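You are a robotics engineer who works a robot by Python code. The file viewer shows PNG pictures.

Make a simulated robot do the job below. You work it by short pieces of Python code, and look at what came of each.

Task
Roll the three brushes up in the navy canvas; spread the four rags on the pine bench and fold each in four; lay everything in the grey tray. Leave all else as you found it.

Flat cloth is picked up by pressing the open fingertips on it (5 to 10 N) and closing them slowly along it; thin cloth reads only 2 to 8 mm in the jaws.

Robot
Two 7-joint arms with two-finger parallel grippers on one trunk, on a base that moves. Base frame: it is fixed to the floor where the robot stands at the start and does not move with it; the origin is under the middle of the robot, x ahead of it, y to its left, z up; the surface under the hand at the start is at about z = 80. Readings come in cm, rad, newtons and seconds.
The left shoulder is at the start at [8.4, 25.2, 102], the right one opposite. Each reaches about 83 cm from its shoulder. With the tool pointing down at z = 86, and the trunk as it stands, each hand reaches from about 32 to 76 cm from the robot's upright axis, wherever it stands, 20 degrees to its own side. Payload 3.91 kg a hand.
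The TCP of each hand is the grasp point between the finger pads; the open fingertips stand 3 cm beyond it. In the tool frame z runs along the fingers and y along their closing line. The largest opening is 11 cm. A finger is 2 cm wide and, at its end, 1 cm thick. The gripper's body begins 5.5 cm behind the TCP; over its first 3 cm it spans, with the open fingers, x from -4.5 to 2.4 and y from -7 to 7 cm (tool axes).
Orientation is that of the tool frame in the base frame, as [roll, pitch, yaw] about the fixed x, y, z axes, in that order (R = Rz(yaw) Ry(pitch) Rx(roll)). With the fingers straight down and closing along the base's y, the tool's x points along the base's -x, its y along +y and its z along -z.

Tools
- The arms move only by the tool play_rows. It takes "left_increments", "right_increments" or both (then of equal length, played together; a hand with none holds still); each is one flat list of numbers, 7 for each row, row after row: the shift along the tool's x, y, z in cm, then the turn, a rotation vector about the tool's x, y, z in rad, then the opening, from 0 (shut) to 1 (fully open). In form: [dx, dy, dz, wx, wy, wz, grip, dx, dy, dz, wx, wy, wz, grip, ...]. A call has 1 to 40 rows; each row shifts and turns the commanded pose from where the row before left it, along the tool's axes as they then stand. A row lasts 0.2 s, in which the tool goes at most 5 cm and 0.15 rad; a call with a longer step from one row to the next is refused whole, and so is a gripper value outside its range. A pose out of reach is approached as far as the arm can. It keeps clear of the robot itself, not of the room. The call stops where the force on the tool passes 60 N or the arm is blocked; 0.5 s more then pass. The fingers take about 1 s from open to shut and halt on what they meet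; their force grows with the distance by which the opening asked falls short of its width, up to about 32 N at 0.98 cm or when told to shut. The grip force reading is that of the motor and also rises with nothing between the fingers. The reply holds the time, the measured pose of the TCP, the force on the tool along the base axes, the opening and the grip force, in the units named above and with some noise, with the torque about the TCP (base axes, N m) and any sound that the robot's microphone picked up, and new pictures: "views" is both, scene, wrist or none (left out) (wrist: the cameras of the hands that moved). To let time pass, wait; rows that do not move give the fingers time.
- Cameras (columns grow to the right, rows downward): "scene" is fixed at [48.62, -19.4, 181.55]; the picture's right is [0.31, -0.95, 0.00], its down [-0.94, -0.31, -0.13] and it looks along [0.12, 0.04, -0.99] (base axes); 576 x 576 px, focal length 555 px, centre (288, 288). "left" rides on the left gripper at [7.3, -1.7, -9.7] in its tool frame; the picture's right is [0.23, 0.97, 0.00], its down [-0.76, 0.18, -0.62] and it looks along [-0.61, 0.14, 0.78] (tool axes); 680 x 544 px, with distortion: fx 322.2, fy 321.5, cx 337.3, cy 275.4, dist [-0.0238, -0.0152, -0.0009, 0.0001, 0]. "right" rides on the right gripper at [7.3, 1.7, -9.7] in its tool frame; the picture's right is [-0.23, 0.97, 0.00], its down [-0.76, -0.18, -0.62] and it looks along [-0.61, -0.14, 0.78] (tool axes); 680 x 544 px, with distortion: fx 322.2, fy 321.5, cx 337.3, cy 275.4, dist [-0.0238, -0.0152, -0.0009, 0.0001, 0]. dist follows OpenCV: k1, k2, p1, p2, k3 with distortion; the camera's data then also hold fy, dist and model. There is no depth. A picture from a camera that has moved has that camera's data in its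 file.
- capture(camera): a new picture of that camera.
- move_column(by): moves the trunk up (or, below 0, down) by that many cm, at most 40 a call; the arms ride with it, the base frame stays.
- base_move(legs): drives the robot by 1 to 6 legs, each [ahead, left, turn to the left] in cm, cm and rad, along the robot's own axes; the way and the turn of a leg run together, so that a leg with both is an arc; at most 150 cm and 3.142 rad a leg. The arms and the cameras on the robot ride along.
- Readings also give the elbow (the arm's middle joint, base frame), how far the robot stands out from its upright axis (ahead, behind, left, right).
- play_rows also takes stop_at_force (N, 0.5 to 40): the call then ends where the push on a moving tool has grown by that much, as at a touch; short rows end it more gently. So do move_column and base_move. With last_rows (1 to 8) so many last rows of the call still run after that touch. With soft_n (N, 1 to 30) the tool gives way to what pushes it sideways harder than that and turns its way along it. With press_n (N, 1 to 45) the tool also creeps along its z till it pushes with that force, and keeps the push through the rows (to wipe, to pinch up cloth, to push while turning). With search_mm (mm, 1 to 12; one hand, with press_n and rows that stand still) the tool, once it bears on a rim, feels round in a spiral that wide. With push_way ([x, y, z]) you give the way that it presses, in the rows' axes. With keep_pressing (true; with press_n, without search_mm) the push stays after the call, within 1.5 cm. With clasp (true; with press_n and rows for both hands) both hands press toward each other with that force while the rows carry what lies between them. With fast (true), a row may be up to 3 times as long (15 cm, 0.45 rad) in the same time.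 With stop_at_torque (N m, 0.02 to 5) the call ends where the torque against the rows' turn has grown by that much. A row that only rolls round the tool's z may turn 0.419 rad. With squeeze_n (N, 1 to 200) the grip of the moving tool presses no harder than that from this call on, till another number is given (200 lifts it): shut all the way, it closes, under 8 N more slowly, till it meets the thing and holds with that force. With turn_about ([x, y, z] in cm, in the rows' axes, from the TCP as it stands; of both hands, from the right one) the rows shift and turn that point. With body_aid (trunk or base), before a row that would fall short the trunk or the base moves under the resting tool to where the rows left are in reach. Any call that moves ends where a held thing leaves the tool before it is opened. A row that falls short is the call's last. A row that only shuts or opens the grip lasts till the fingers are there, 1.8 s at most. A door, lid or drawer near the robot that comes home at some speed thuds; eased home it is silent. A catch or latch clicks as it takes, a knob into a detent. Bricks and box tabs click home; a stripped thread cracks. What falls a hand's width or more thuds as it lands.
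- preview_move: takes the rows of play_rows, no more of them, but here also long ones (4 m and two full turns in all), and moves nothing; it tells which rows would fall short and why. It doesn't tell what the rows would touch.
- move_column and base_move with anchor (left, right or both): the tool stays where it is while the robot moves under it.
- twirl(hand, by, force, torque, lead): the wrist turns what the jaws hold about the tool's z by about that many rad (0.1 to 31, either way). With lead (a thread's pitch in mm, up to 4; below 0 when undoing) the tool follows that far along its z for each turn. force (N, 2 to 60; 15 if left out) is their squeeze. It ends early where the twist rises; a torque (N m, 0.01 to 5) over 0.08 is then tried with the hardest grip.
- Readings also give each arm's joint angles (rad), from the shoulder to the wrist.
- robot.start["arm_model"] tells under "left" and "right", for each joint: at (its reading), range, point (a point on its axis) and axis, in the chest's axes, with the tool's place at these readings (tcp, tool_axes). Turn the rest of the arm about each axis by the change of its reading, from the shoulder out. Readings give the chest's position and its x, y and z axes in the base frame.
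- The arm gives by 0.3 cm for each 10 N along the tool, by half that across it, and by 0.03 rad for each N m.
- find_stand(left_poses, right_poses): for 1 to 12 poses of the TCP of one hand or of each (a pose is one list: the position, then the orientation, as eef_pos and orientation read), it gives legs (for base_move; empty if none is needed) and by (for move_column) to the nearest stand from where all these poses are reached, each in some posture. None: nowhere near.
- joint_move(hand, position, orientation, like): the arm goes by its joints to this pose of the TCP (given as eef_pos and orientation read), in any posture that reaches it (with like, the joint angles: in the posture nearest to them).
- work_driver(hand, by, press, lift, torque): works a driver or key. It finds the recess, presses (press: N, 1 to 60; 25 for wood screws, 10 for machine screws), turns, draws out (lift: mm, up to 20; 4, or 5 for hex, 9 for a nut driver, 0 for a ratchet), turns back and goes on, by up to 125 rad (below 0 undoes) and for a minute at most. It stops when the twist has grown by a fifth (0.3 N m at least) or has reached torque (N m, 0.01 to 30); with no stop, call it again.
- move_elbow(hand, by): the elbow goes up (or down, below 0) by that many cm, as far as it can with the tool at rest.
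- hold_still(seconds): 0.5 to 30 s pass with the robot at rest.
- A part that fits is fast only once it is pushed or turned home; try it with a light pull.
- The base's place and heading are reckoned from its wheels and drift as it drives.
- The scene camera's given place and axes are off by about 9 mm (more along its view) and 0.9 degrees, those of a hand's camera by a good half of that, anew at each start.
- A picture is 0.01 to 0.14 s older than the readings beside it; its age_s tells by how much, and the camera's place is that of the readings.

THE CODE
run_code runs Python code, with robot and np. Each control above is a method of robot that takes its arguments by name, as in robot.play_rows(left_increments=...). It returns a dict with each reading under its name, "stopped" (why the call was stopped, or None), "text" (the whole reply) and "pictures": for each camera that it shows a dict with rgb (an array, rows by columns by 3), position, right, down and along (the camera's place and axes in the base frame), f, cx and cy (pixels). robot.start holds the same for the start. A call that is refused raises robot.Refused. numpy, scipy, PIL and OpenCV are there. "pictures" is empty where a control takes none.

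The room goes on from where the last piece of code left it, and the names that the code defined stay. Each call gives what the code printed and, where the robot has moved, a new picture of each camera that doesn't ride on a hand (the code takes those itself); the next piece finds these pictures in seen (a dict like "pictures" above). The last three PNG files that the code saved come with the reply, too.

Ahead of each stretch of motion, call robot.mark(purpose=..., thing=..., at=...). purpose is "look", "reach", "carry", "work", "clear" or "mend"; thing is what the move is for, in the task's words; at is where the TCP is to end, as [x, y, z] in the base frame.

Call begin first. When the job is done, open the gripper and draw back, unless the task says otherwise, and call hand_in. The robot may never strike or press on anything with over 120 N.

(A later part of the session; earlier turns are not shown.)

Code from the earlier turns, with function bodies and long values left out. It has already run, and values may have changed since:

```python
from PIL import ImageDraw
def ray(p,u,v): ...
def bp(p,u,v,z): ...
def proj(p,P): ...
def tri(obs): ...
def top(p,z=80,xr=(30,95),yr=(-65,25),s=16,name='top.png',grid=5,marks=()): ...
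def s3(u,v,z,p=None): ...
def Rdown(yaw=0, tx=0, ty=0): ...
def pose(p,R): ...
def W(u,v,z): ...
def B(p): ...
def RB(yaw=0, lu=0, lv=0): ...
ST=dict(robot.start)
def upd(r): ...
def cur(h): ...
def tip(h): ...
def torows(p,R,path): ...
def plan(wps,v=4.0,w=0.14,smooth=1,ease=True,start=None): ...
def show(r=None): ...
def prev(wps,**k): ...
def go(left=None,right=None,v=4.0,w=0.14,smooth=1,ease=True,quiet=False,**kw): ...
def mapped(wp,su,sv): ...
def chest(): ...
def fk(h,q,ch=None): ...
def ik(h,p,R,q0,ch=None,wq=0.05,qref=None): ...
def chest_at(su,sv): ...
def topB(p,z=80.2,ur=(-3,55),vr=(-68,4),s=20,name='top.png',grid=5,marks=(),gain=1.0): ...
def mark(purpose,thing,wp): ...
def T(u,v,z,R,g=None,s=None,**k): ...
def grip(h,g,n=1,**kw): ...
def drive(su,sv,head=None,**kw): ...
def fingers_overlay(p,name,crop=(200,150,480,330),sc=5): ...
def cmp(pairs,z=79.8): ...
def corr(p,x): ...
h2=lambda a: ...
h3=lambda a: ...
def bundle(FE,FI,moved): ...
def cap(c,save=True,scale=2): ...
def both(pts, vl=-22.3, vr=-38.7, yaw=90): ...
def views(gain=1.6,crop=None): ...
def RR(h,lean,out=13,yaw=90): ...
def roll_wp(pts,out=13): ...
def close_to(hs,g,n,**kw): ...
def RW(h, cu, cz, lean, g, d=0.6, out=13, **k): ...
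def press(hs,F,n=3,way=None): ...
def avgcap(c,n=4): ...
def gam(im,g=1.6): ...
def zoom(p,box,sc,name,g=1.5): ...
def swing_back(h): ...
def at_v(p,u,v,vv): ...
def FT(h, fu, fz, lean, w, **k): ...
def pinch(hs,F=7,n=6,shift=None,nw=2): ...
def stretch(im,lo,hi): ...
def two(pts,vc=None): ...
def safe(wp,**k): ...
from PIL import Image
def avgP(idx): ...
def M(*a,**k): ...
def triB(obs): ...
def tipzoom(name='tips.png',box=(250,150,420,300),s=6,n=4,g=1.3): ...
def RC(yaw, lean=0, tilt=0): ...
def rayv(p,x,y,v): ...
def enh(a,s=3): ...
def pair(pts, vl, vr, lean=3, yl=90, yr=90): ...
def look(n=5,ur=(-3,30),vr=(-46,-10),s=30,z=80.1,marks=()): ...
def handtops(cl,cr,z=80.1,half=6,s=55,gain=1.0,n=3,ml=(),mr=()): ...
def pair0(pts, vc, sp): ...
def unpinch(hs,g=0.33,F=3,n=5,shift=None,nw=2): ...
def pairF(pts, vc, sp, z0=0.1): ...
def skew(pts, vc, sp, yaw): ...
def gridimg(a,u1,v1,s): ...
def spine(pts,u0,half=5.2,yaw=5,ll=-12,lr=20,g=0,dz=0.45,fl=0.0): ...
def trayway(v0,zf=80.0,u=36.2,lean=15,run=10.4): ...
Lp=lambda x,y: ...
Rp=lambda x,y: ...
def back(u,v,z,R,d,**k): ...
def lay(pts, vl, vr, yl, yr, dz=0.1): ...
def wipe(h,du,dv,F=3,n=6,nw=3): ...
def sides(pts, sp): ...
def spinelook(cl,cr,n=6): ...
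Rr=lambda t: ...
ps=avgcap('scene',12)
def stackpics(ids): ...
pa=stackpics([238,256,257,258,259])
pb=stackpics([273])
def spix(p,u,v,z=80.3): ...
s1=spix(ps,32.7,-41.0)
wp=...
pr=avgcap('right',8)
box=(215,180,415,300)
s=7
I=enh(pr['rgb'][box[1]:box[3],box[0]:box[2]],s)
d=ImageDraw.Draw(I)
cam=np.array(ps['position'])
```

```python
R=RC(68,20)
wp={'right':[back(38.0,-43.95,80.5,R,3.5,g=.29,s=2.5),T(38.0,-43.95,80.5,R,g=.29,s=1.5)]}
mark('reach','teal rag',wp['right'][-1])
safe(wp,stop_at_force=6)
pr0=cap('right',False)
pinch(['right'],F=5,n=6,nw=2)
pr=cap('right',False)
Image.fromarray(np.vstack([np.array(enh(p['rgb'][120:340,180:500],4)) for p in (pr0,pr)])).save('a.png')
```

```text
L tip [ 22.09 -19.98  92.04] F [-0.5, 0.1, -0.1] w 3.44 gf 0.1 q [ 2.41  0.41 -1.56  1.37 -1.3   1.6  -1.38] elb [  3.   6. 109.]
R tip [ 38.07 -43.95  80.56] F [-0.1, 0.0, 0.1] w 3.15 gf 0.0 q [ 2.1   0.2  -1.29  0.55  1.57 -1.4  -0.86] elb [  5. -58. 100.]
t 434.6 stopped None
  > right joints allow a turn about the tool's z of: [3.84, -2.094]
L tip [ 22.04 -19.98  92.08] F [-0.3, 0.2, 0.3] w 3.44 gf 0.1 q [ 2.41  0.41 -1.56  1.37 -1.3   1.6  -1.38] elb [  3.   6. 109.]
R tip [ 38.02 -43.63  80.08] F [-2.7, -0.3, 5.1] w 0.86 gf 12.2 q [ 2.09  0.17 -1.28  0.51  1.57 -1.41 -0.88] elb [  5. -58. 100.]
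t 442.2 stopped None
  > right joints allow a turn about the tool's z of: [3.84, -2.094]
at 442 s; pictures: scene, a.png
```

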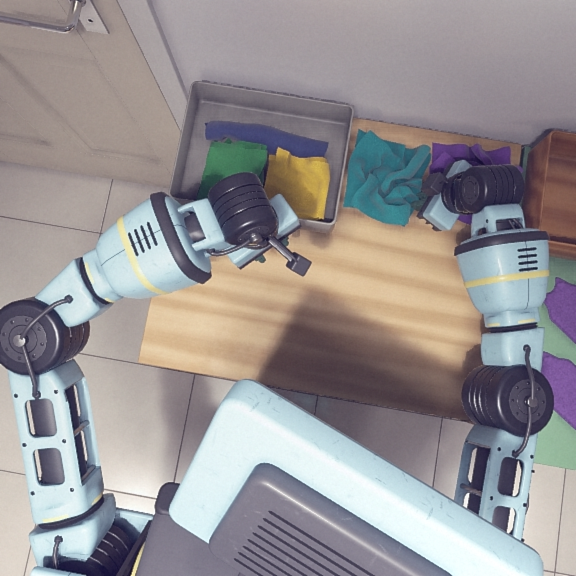

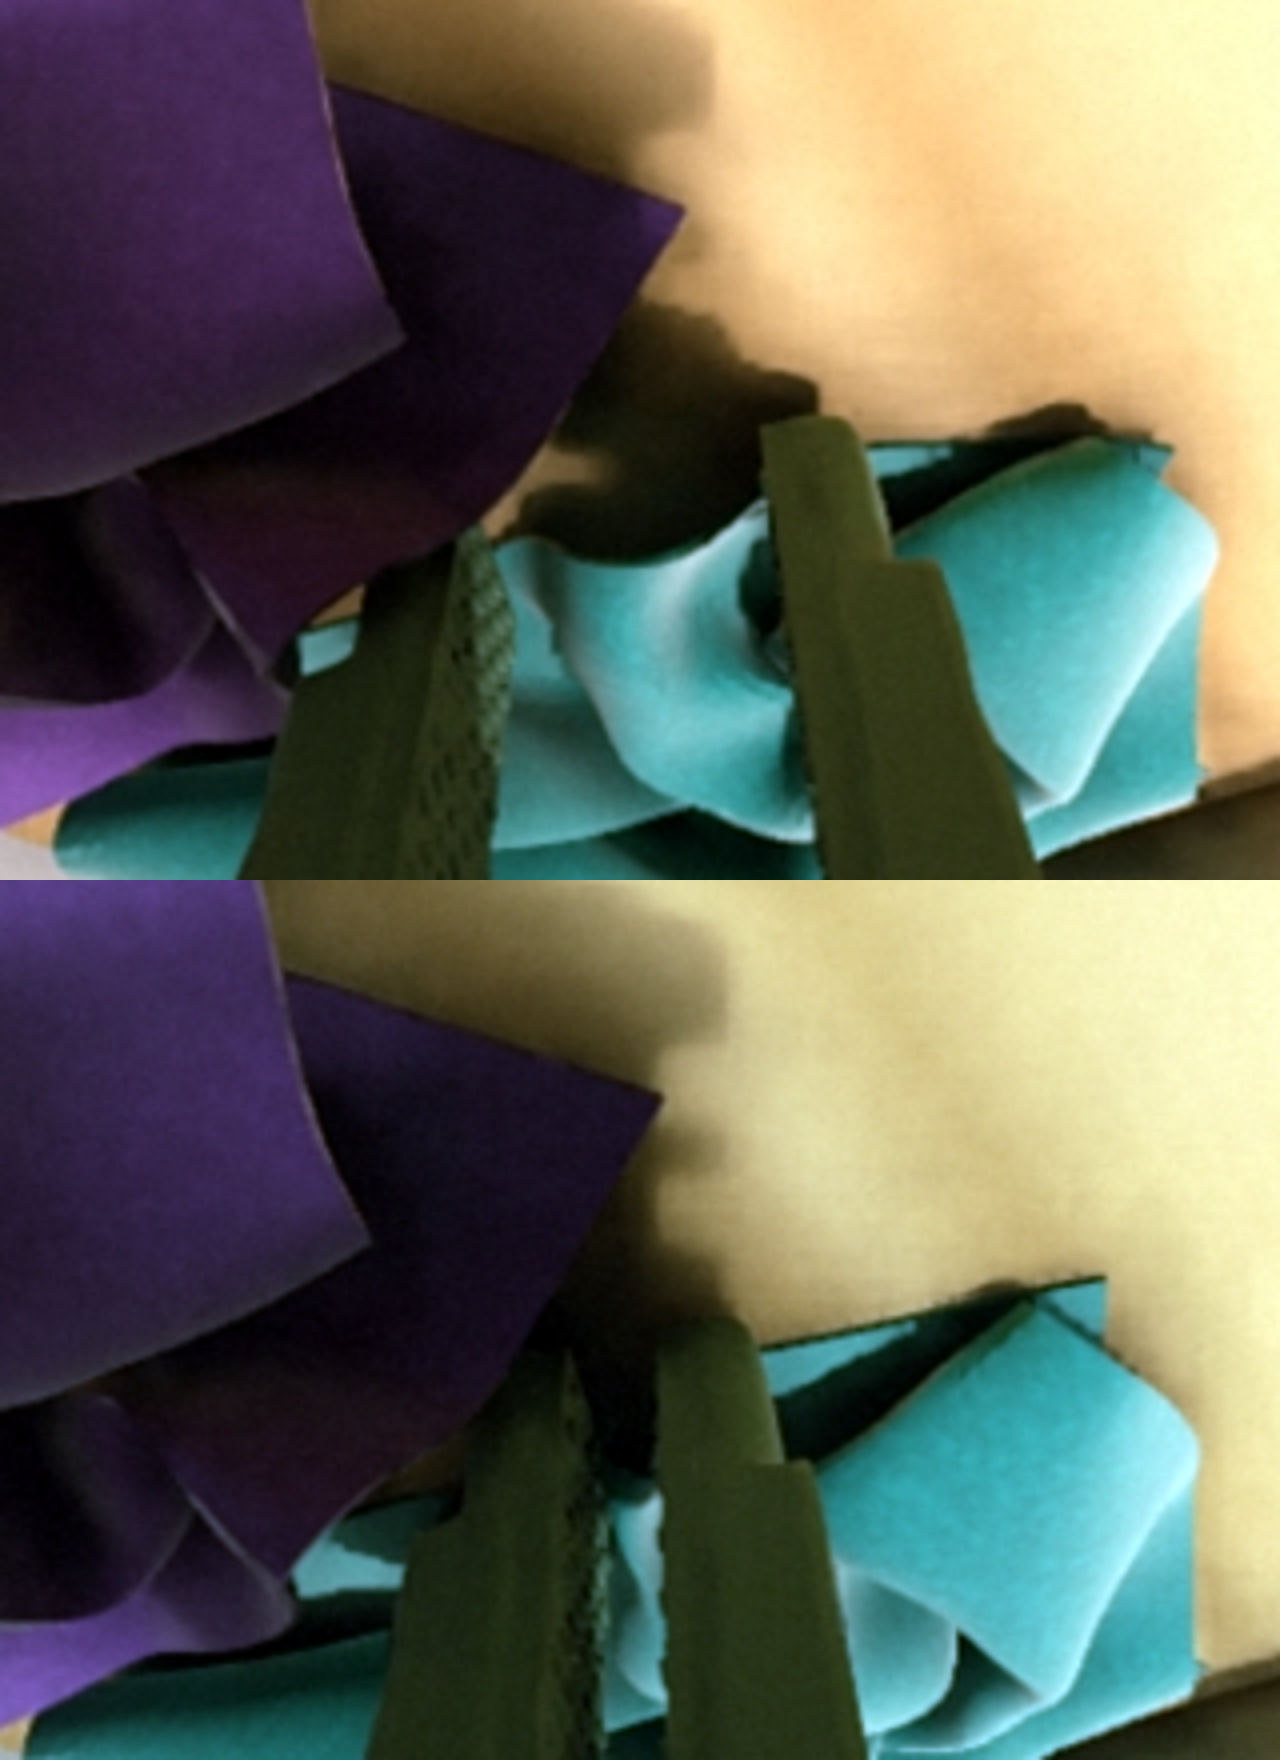

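```python
wp={'right':[T(35.5,-45.3,82.6,RC(58,20),g=0,s=1.5),T(31,-46,84,RC(40,18),g=0,s=2.5),T(24,-44,84,RC(20,14),g=0,s=3)]}
mark('work','teal rag',wp['right'][-1])
r=grip('right',0.0,n=2,squeeze_n=25); show(r)
if ST['right_grip_width']>0.1:
    safe(wp)
pl,pr=views()
look(ur=(14,54),vr=(-64,-24),s=28)
```

```text
L tip [ 22.05 -19.97  92.07] F [-0.4, 0.2, 0.3] w 3.44 gf 0.1 q [ 2.41  0.41 -1.56  1.37 -1.3   1.6  -1.38] elb [  3.   6. 109.]
R tip [ 38.03 -43.63  80.09] F [-2.2, 1.1, 3.9] w 0.54 gf 16.3 q [ 2.09  0.18 -1.28  0.52  1.57 -1.4  -0.88] elb [  5. -58. 100.]
t 442.8 stopped None
  > right joints allow a turn about the tool's z of: [3.84, -2.094]
L tip [ 22.11 -19.99  92.04] F [-0.2, 0.3, 0.2] w 3.44 gf 0.0 q [ 2.41  0.41 -1.56  1.37 -1.3   1.6  -1.38] elb [  3.   6. 109.]
R tip [ 24.11 -44.1   83.78] F [-0.2, 0.1, -0.3] w 0.23 gf 24.1 q [ 2.11  0.59 -1.37  1.64  1.36 -1.55  0.69] elb [  1. -71. 100.]
t 445.4 stopped None
  > right joints allow a turn about the tool's z of: [2.269, -3.665]
at 445 s; pictures: scene, hands.png, top.png
```

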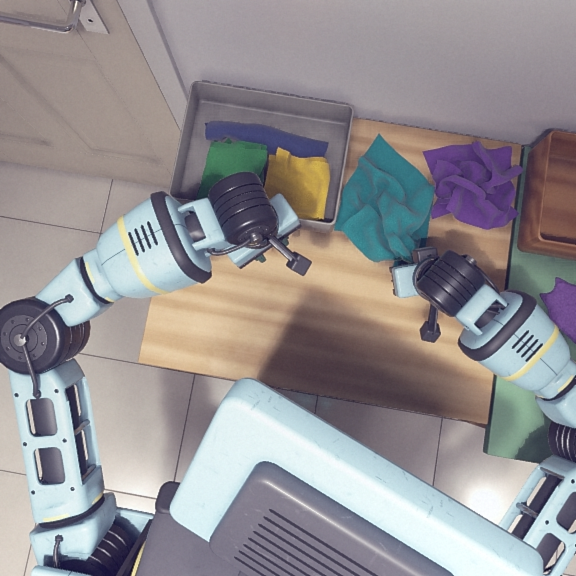

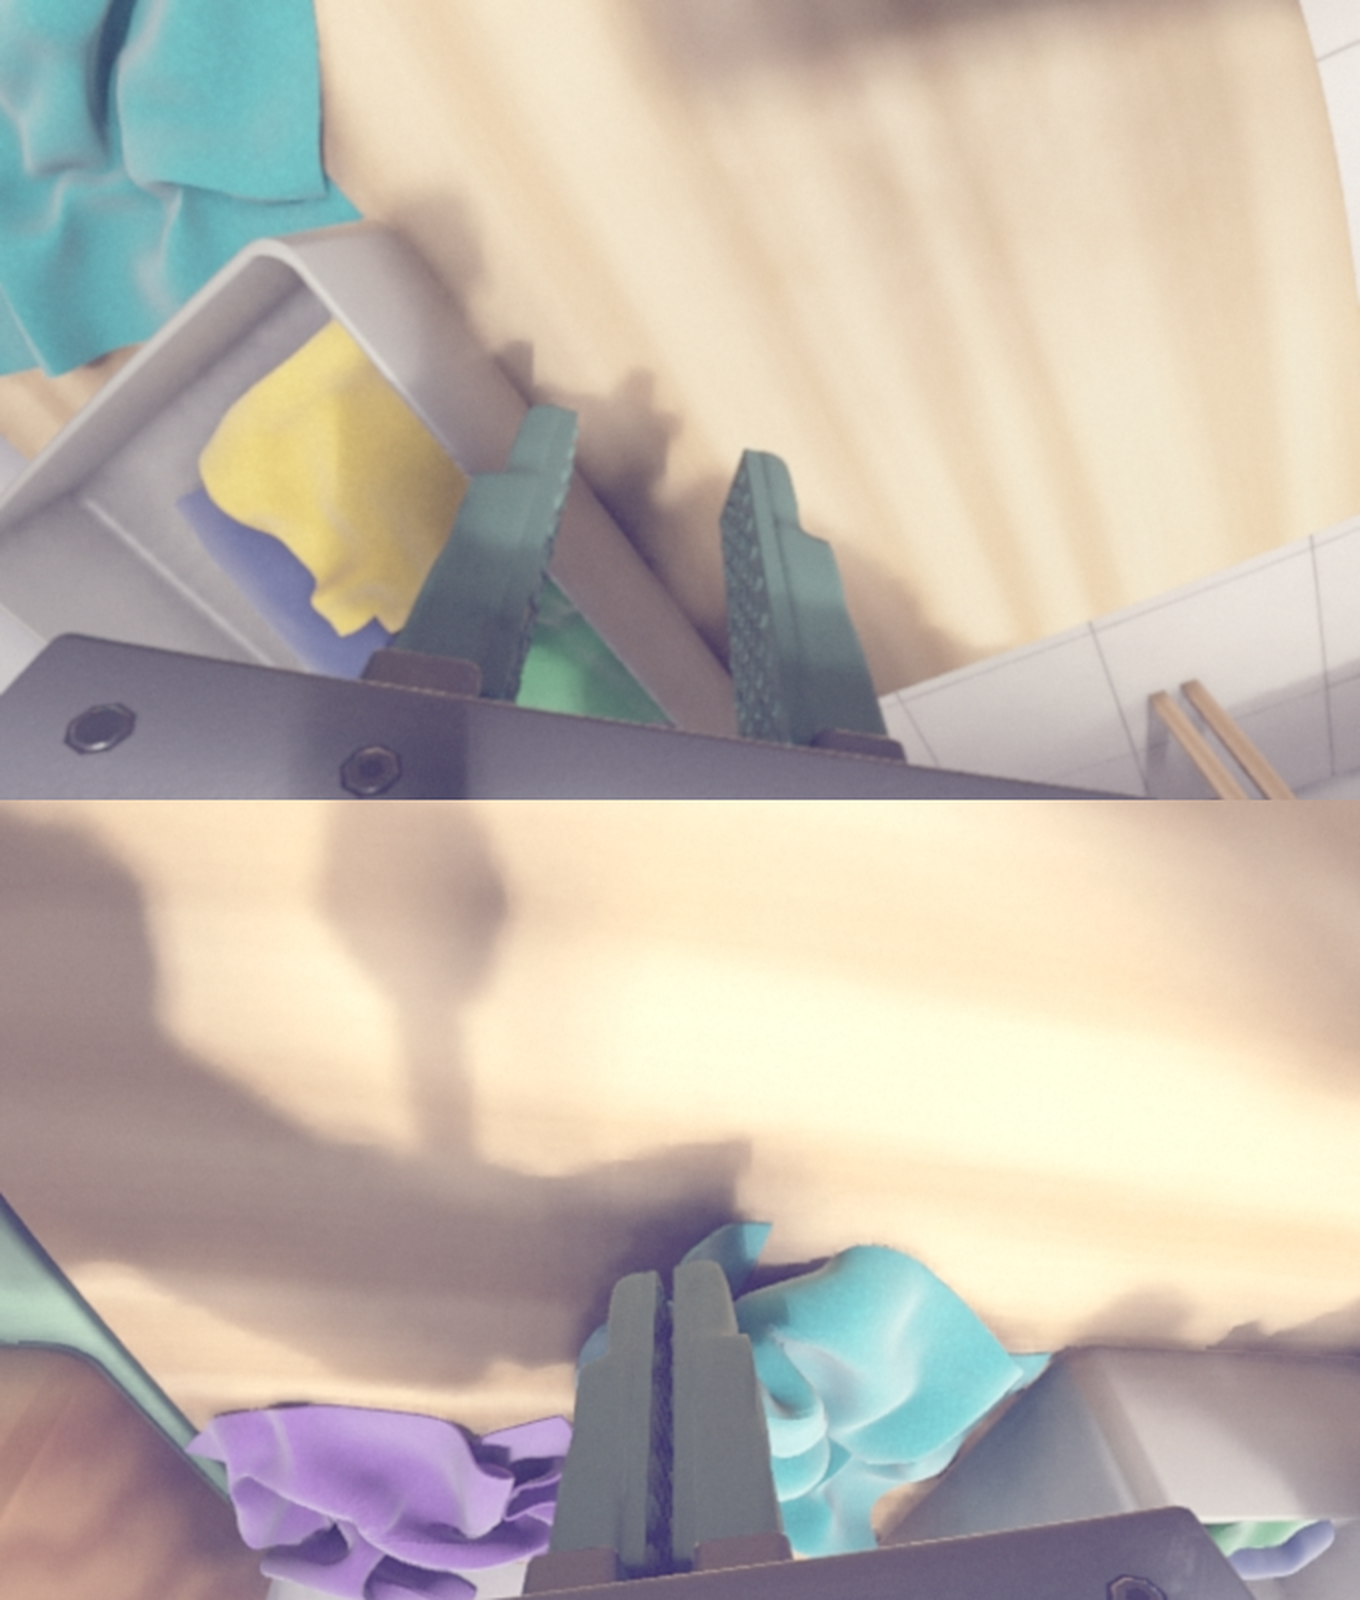

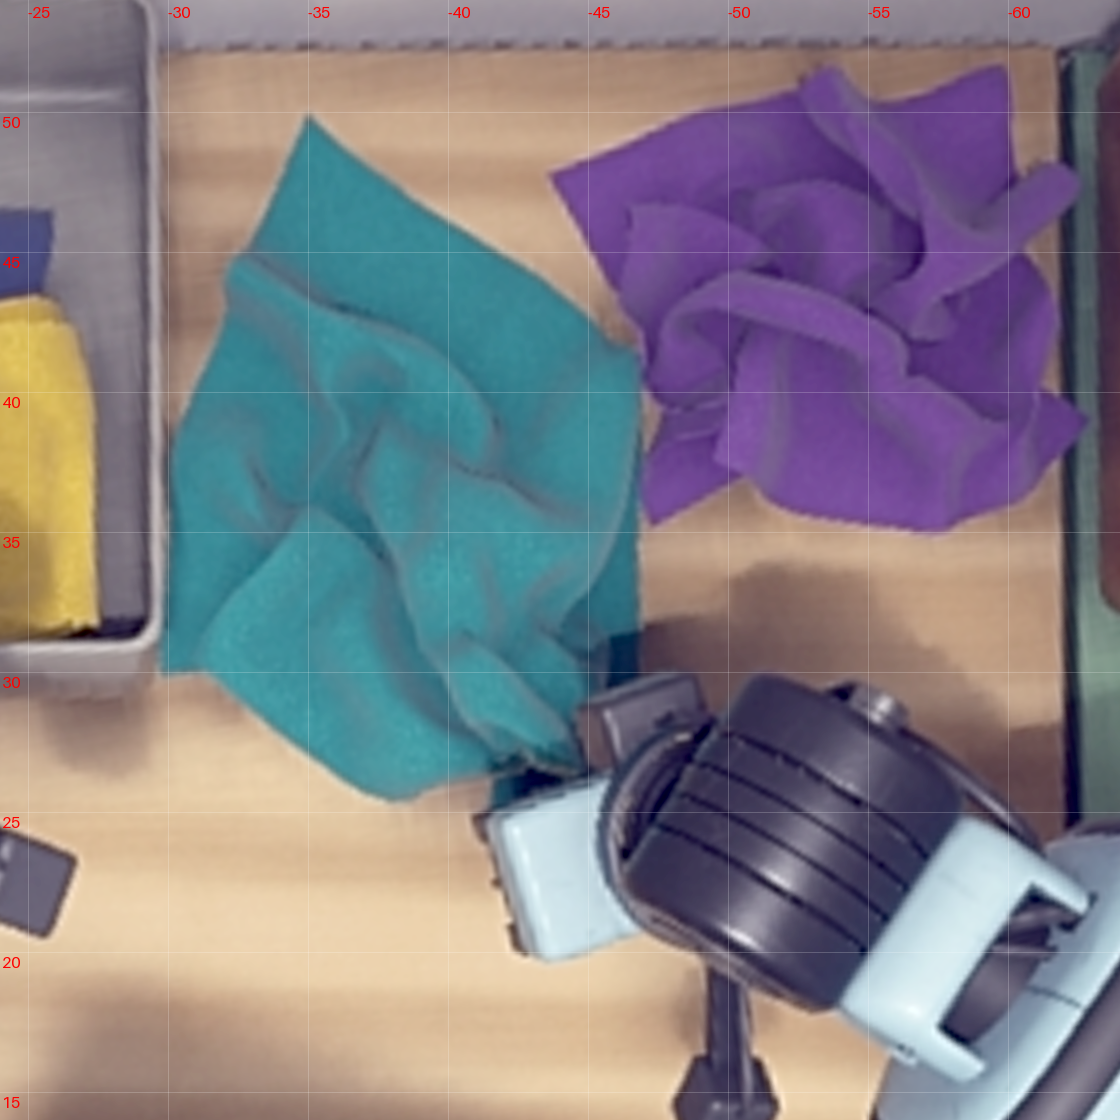

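```python
wp={'right':[T(19,-46.3,84.3,RC(45,16),g=0,s=2.2),T(13.5,-48.5,84.6,RC(72,18),g=0,s=2.2)],
    'left':[T(22,-25,90,RC(65,-9),g=.31),T(21.5,-30,86.5,RC(85,-10),g=.31)]}
mark('work','teal rag',wp['right'][-1])
safe(wp)
pl,pr=views()
handtops((22,-34),(15,-44),z=80.1,half=8,s=45,gain=1.3,n=5)
look(ur=(4,48),vr=(-60,-22),s=28)
```

```text
L tip [ 21.51 -30.02  86.48] F [-0.4, 0.1, 0.2] w 3.44 gf 0.1 q [ 2.34  0.2  -1.63  1.28 -1.31  1.45 -0.59] elb [  5.  -1. 107.]
R tip [ 13.51 -48.48  84.63] F [0.0, 0.3, -0.1] w 0.24 gf 24.1 q [ 2.02  0.93 -1.25  2.    1.63 -1.48 -0.19] elb [ -6. -80.  99.]
t 447.9 stopped None
  > left joints allow a turn about the tool's z of: [2.443, -4.014]
  > right joints allow a turn about the tool's z of: [3.142, -2.793]
at 448 s; pictures: scene, hands.png, ht.png, top.png
```

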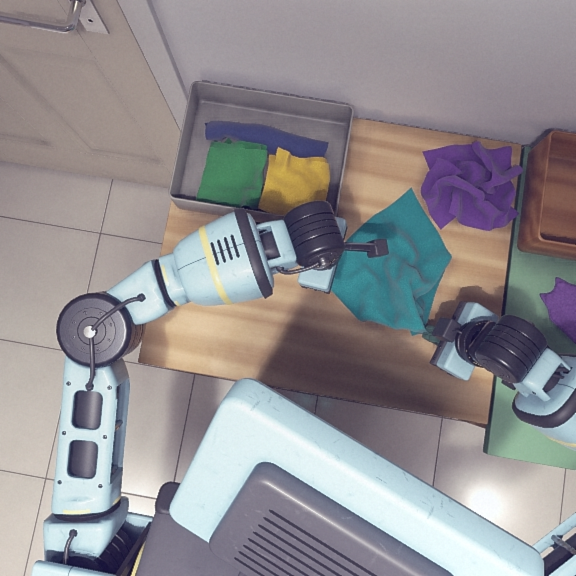

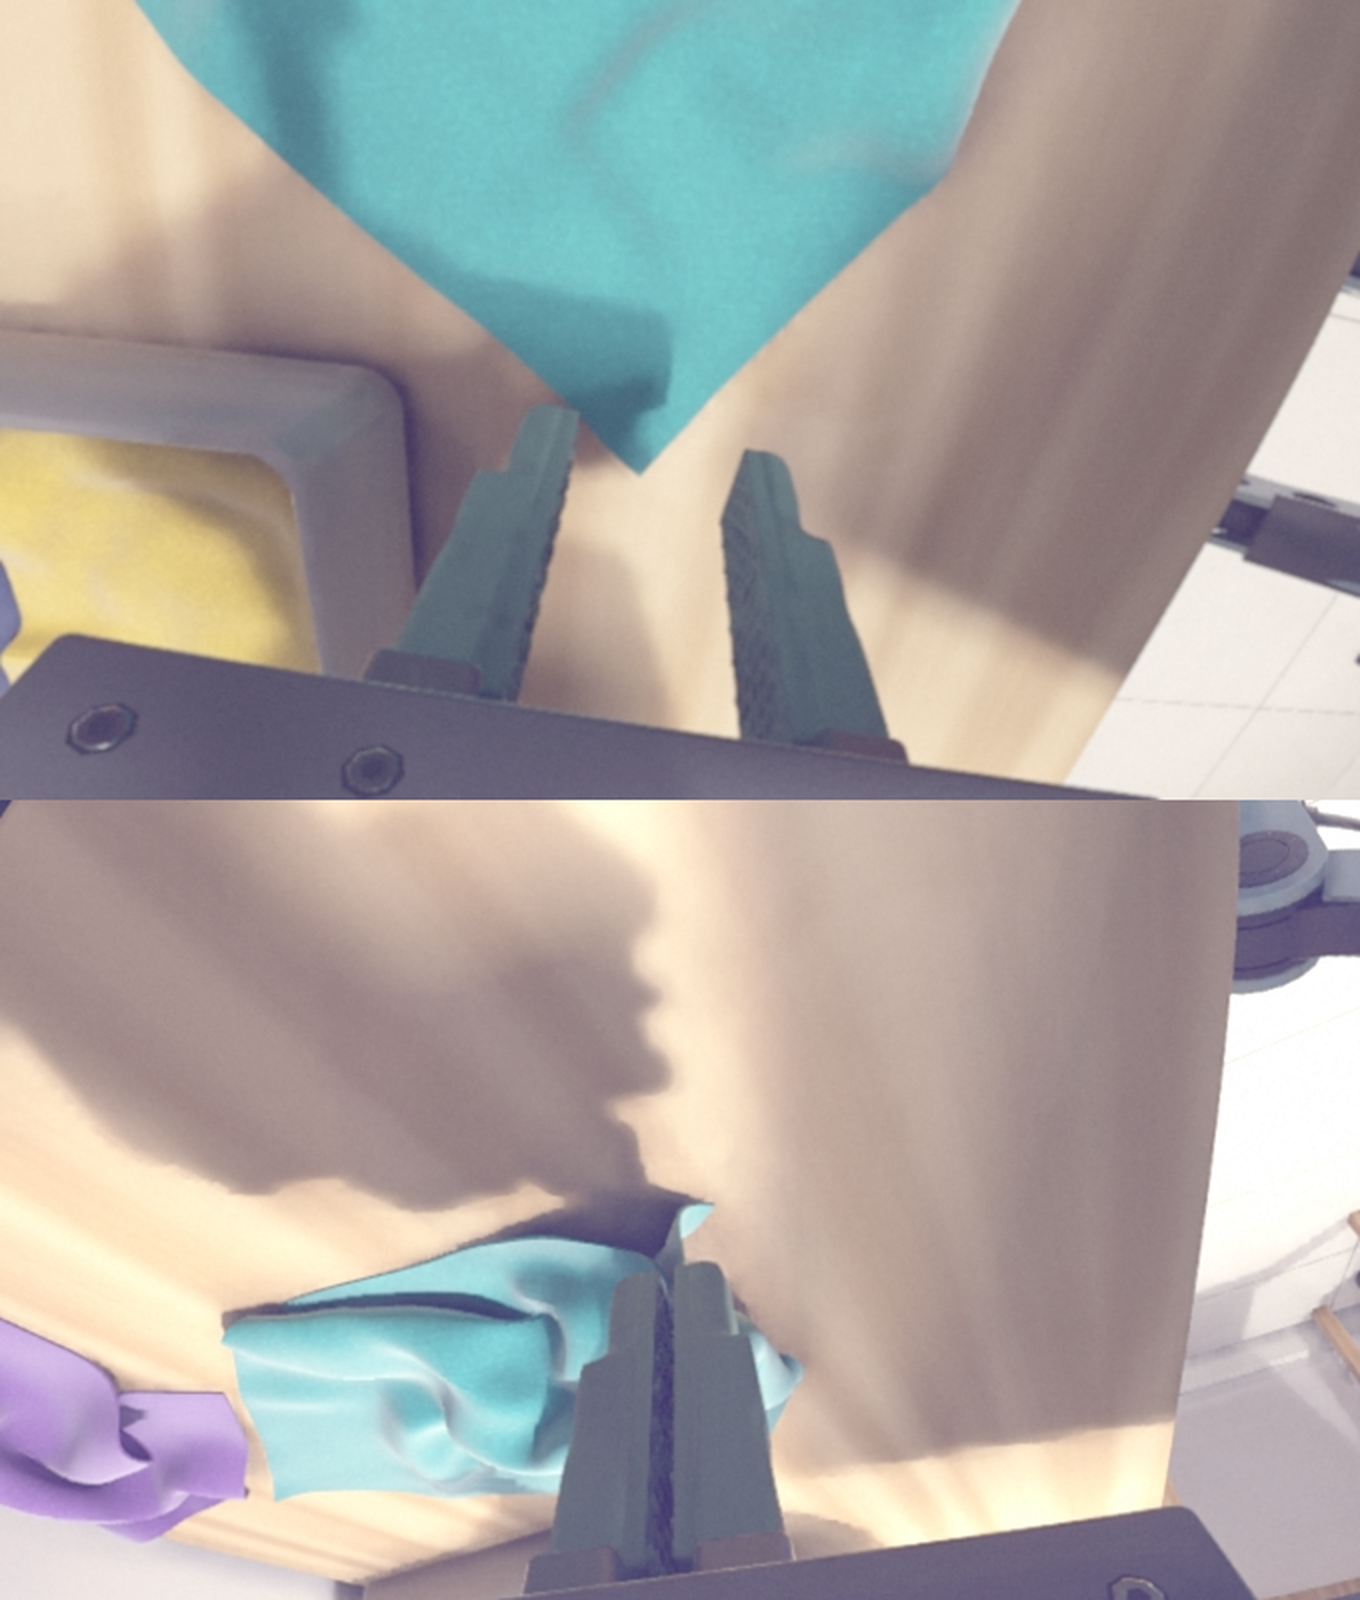

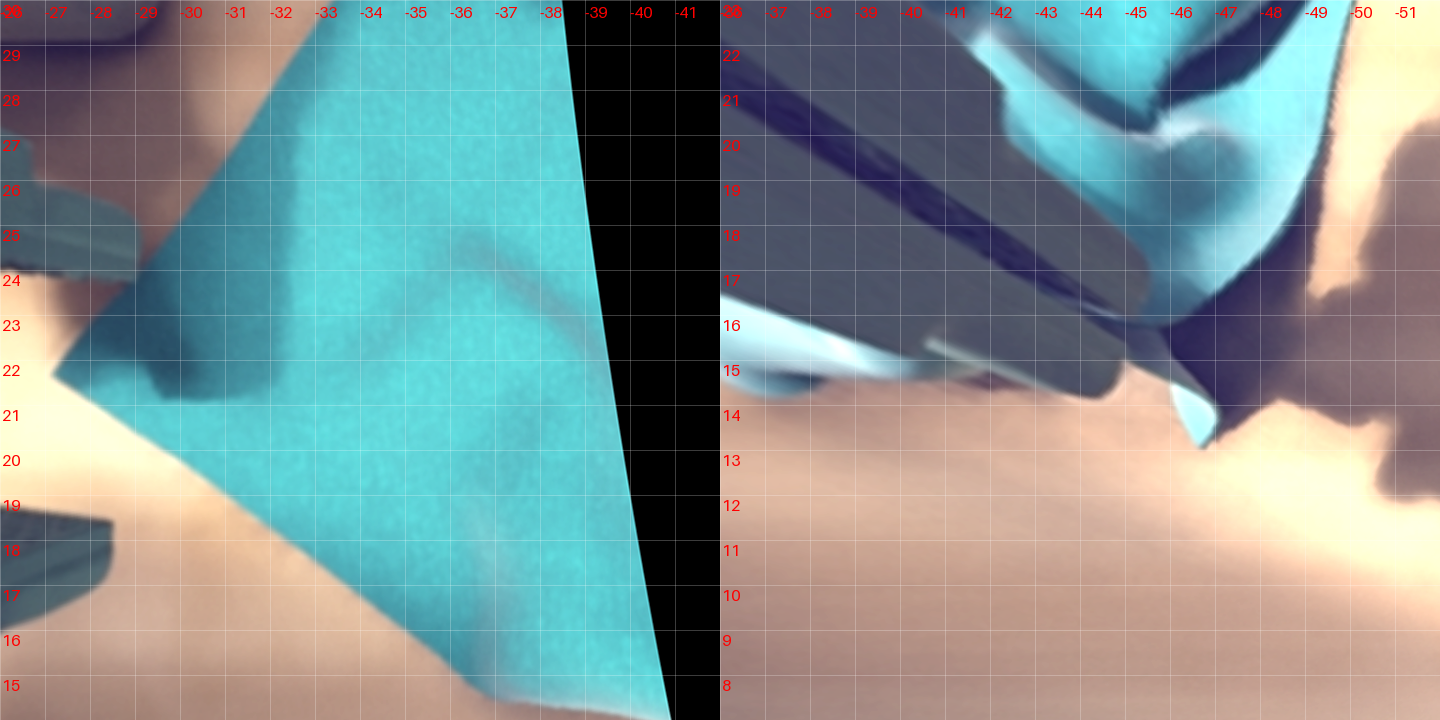

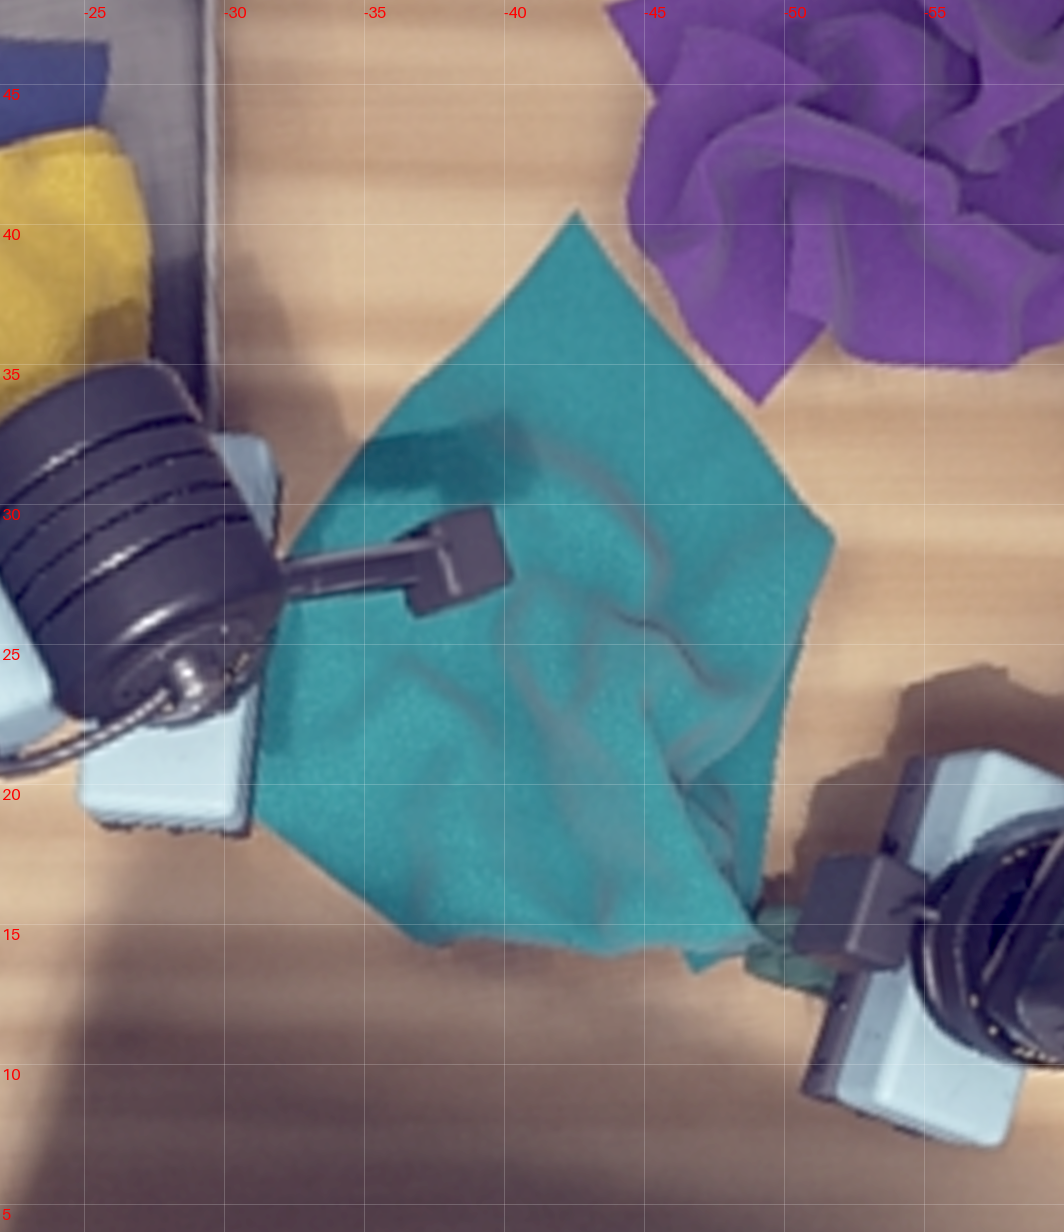

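```python
wp={'left':[T(20.6,-29.2,83.2,RC(-30,-1),g=.31,s=2,w=0.15),T(20.55,-29.2,80.35,RC(-36.3,0),g=.31,s=1.4)]}
mark('reach','teal rag',wp['left'][-1])
safe(wp)
p0=cap('left',False)
pinch(['left'],F=7,n=7,nw=3,shift={'left':(-0.89,-1.21)})
p1=cap('left',False)
Image.fromarray(np.vstack([np.array(enh(p['rgb'][120:340,180:500],4)) for p in (p0,p1)])).save('a.png')
```

```text
L tip [ 20.51 -29.17  80.36] F [-0.4, -0.1, 0.3] w 3.44 gf 0.1 q [ 2.24  0.14 -1.64  1.29 -1.49  1.53 -2.63] elb [  5.  -2. 103.]
R tip [ 13.48 -48.47  84.63] F [0.0, 0.1, 0.0] w 0.24 gf 24.2 q [ 2.03  0.93 -1.27  2.    1.63 -1.46 -0.19] elb [ -6. -80.  99.]
t 452.0 stopped None
  > left joints allow a turn about the tool's z of: [0.349, -5.934]
L tip [ 19.74 -30.34  79.76] F [0.8, 1.1, 5.9] w 0.22 gf 31.7 q [ 2.23  0.13 -1.64  1.32 -1.51  1.51 -2.59] elb [  5.  -3. 103.]
R tip [ 13.45 -48.46  84.65] F [-0.1, 0.0, 0.0] w 0.24 gf 24.9 q [ 2.03  0.93 -1.27  2.    1.63 -1.46 -0.19] elb [ -6. -80.  99.]
t 454.4 stopped None
  > left joints allow a turn about the tool's z of: [0.349, -5.585]
at 454 s; pictures: scene, a.png
```

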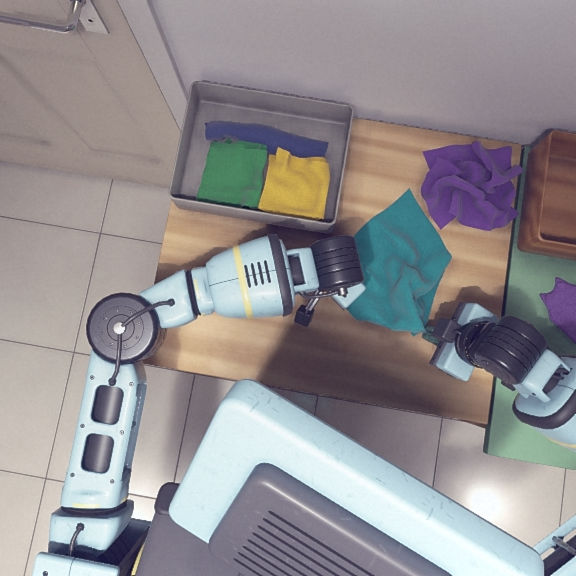

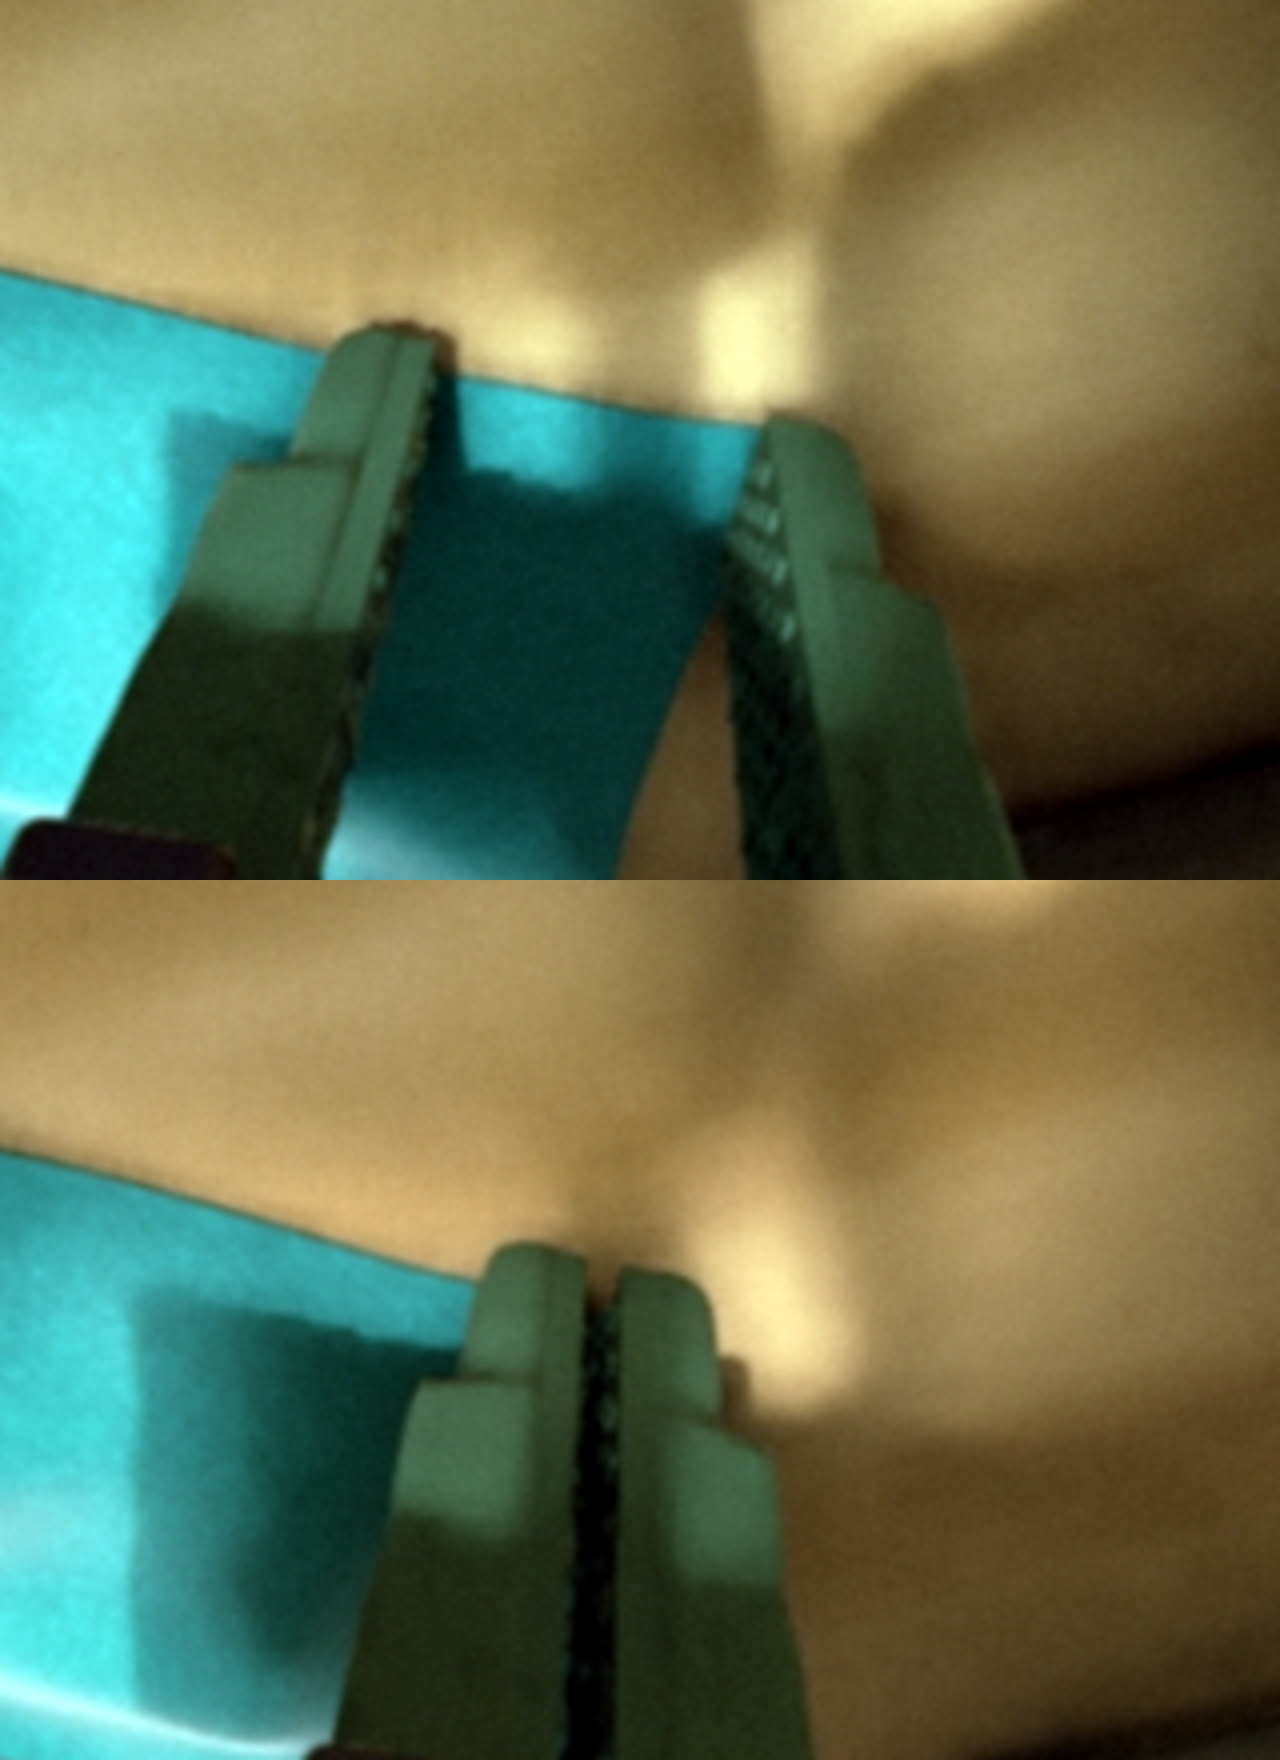

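```python
wp={'left':[T(19.5,-30,85,RC(-30,0),g=0,s=2),T(18.5,-28,95,RC(-14,0),g=0,s=3.2),T(20,-24,104.5,RC(-3,0),g=0,s=3.2),T(24.5,-20.3,106.5,RC(0,3),g=0,s=2.2)],
    'right':[T(14,-48.4,86,RC(74,18),g=0),T(16,-47,92.5,RC(80,17),g=0),T(19.5,-42.6,100.3,RC(88,15),g=0),T(25,-39,102,RC(90,15),g=0)]}
for a,b in zip(wp['left'],wp['right']): print(np.linalg.norm((a['p']+a['R'].apply([0,0,3]))-(b['p']+b['R'].apply([0,0,3]))))
mark('work','teal rag',wp['left'][-1])
safe(wp)
pl,pr=views()
```

```text
19.230444612644813
19.326148090087685
19.07485255513133
19.240322242623694
L tip [ 24.64 -20.55 106.22] F [-0.1, 0.0, 0.3] w 0.22 gf 32.4 q [ 2.62  0.15 -1.5   0.88 -1.34  1.92 -2.37] elb [  2.  -2. 116.]
R tip [ 25.03 -38.96 102.  ] F [-0.1, -0.3, -0.2] w 0.24 gf 24.3 q [ 2.39  0.31 -1.22  1.07  1.74 -1.84 -0.7 ] elb [  4. -62. 110.]
t 458.0 stopped None
  > left joints allow a turn about the tool's z of: [0.524, -5.585]
  > right joints allow a turn about the tool's z of: [3.665, -2.269]
at 458 s; pictures: scene, hands.png
```

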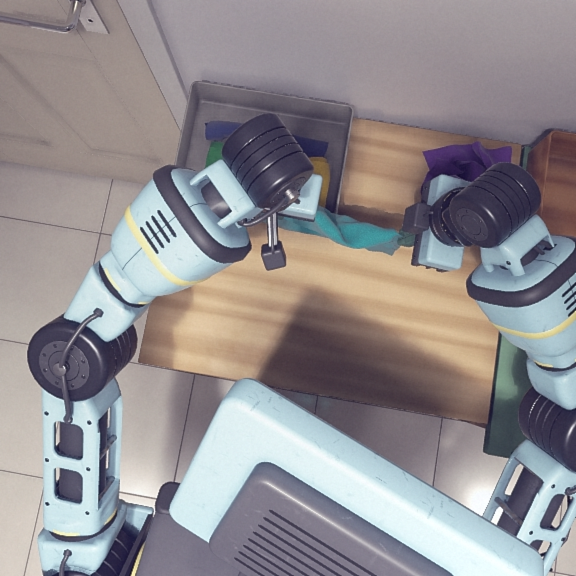

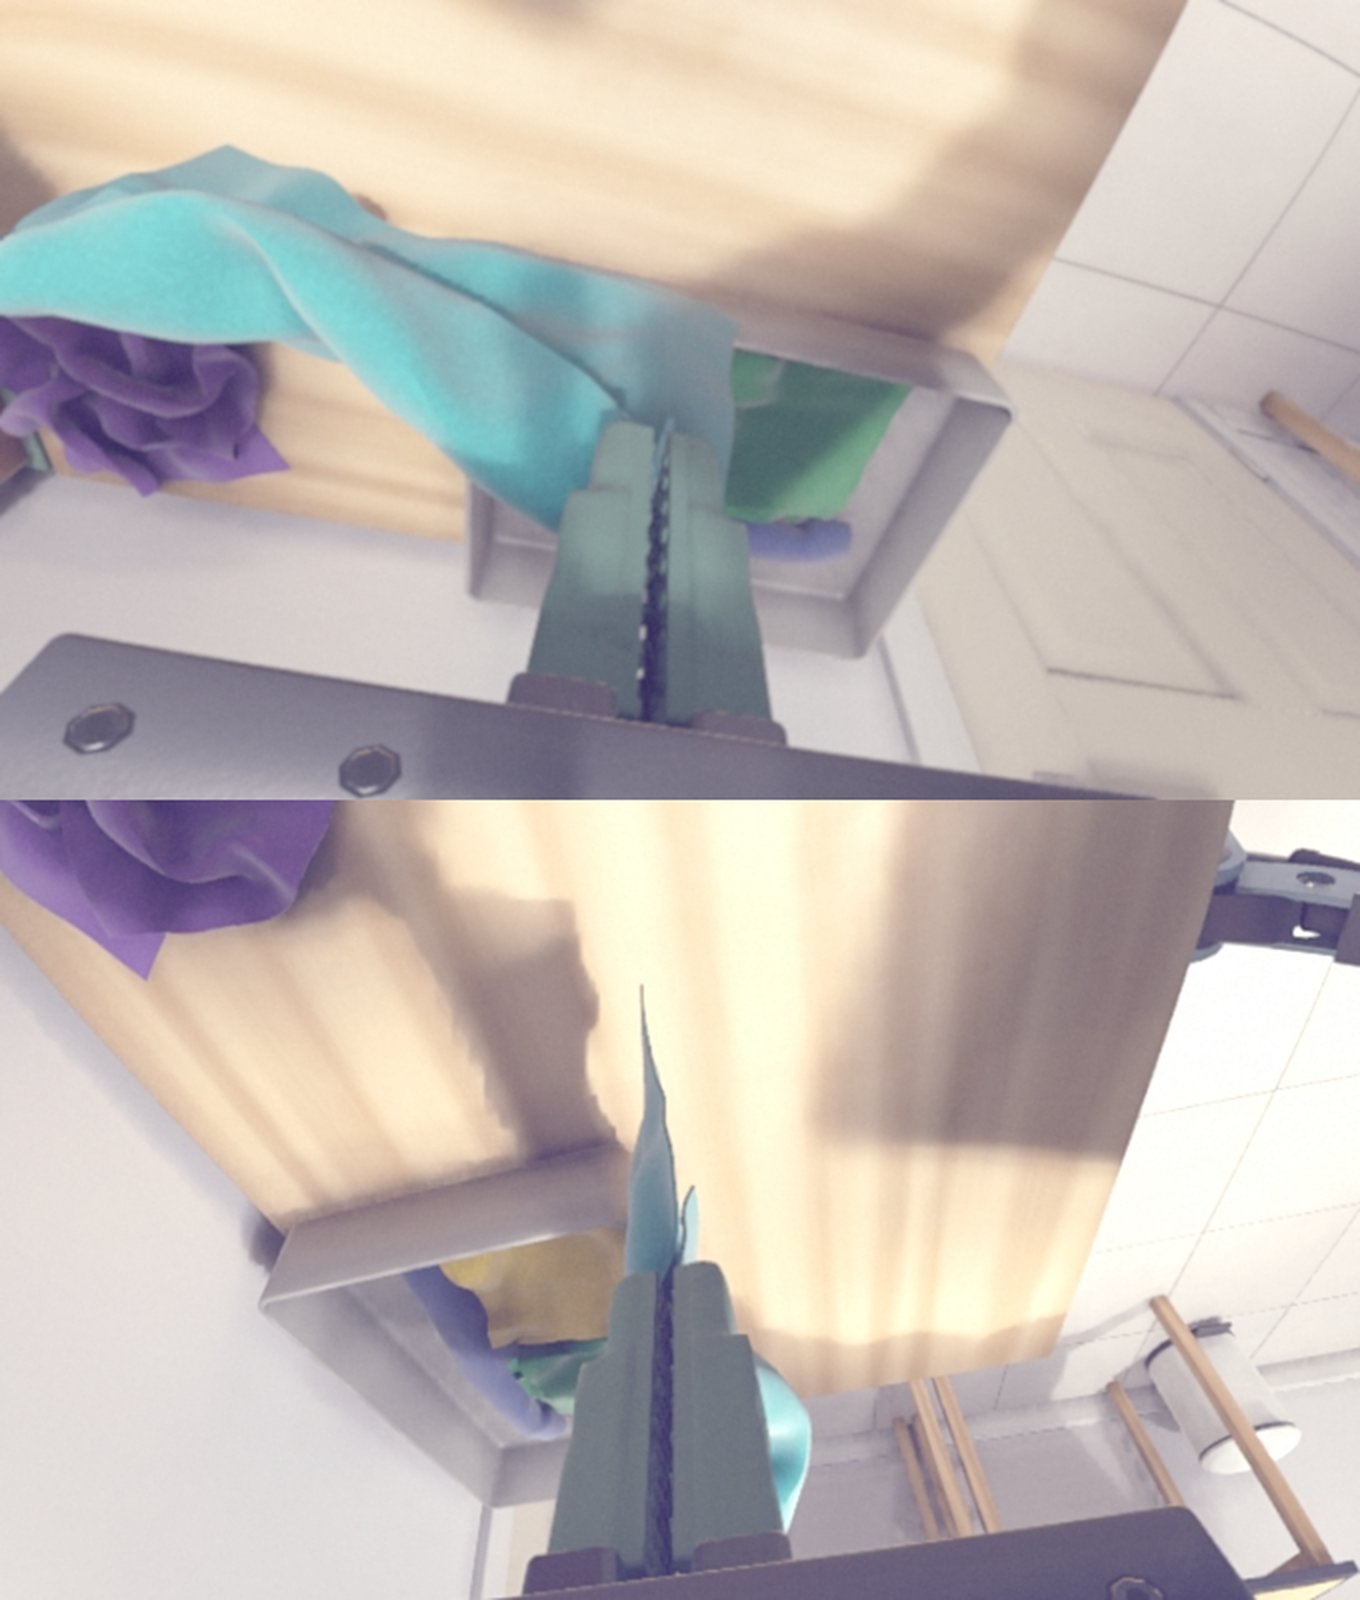

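```python
print('C3',triB([(pl,114,72.5),(pr,320.5,92.5)]))
for z in (81,82,83,84): print(z,'C4',B(bp(pl,368,162,z)),'mid',B(bp(pl,215,118,z)))
for z in (96,97,98): print(z,'C2',B(bp(pr,347,193,z)))
ps=avgcap('scene',5); enh(ps['rgb'][170:290,270:450],7).save('a.png')
```

```text
C3 (array([ 25.41, -39.62,  87.07]), [0.07, 0.07])
81 C4 [ 30.38 -15.45  81.  ] mid [ 29.38 -32.92  81.  ]
82 C4 [ 30.01 -15.62  82.  ] mid [ 29.04 -32.61  82.  ]
83 C4 [ 29.65 -15.78  83.  ] mid [ 28.71 -32.31  83.  ]
84 C4 [ 29.29 -15.95  84.  ] mid [ 28.37 -32.01  84.  ]
96 C2 [ 24.59 -37.27  96.  ]
97 C2 [ 24.49 -38.06  97.  ]
98 C2 [ 24.39 -38.86  98.  ]
at 459 s; pictures: a.png
```

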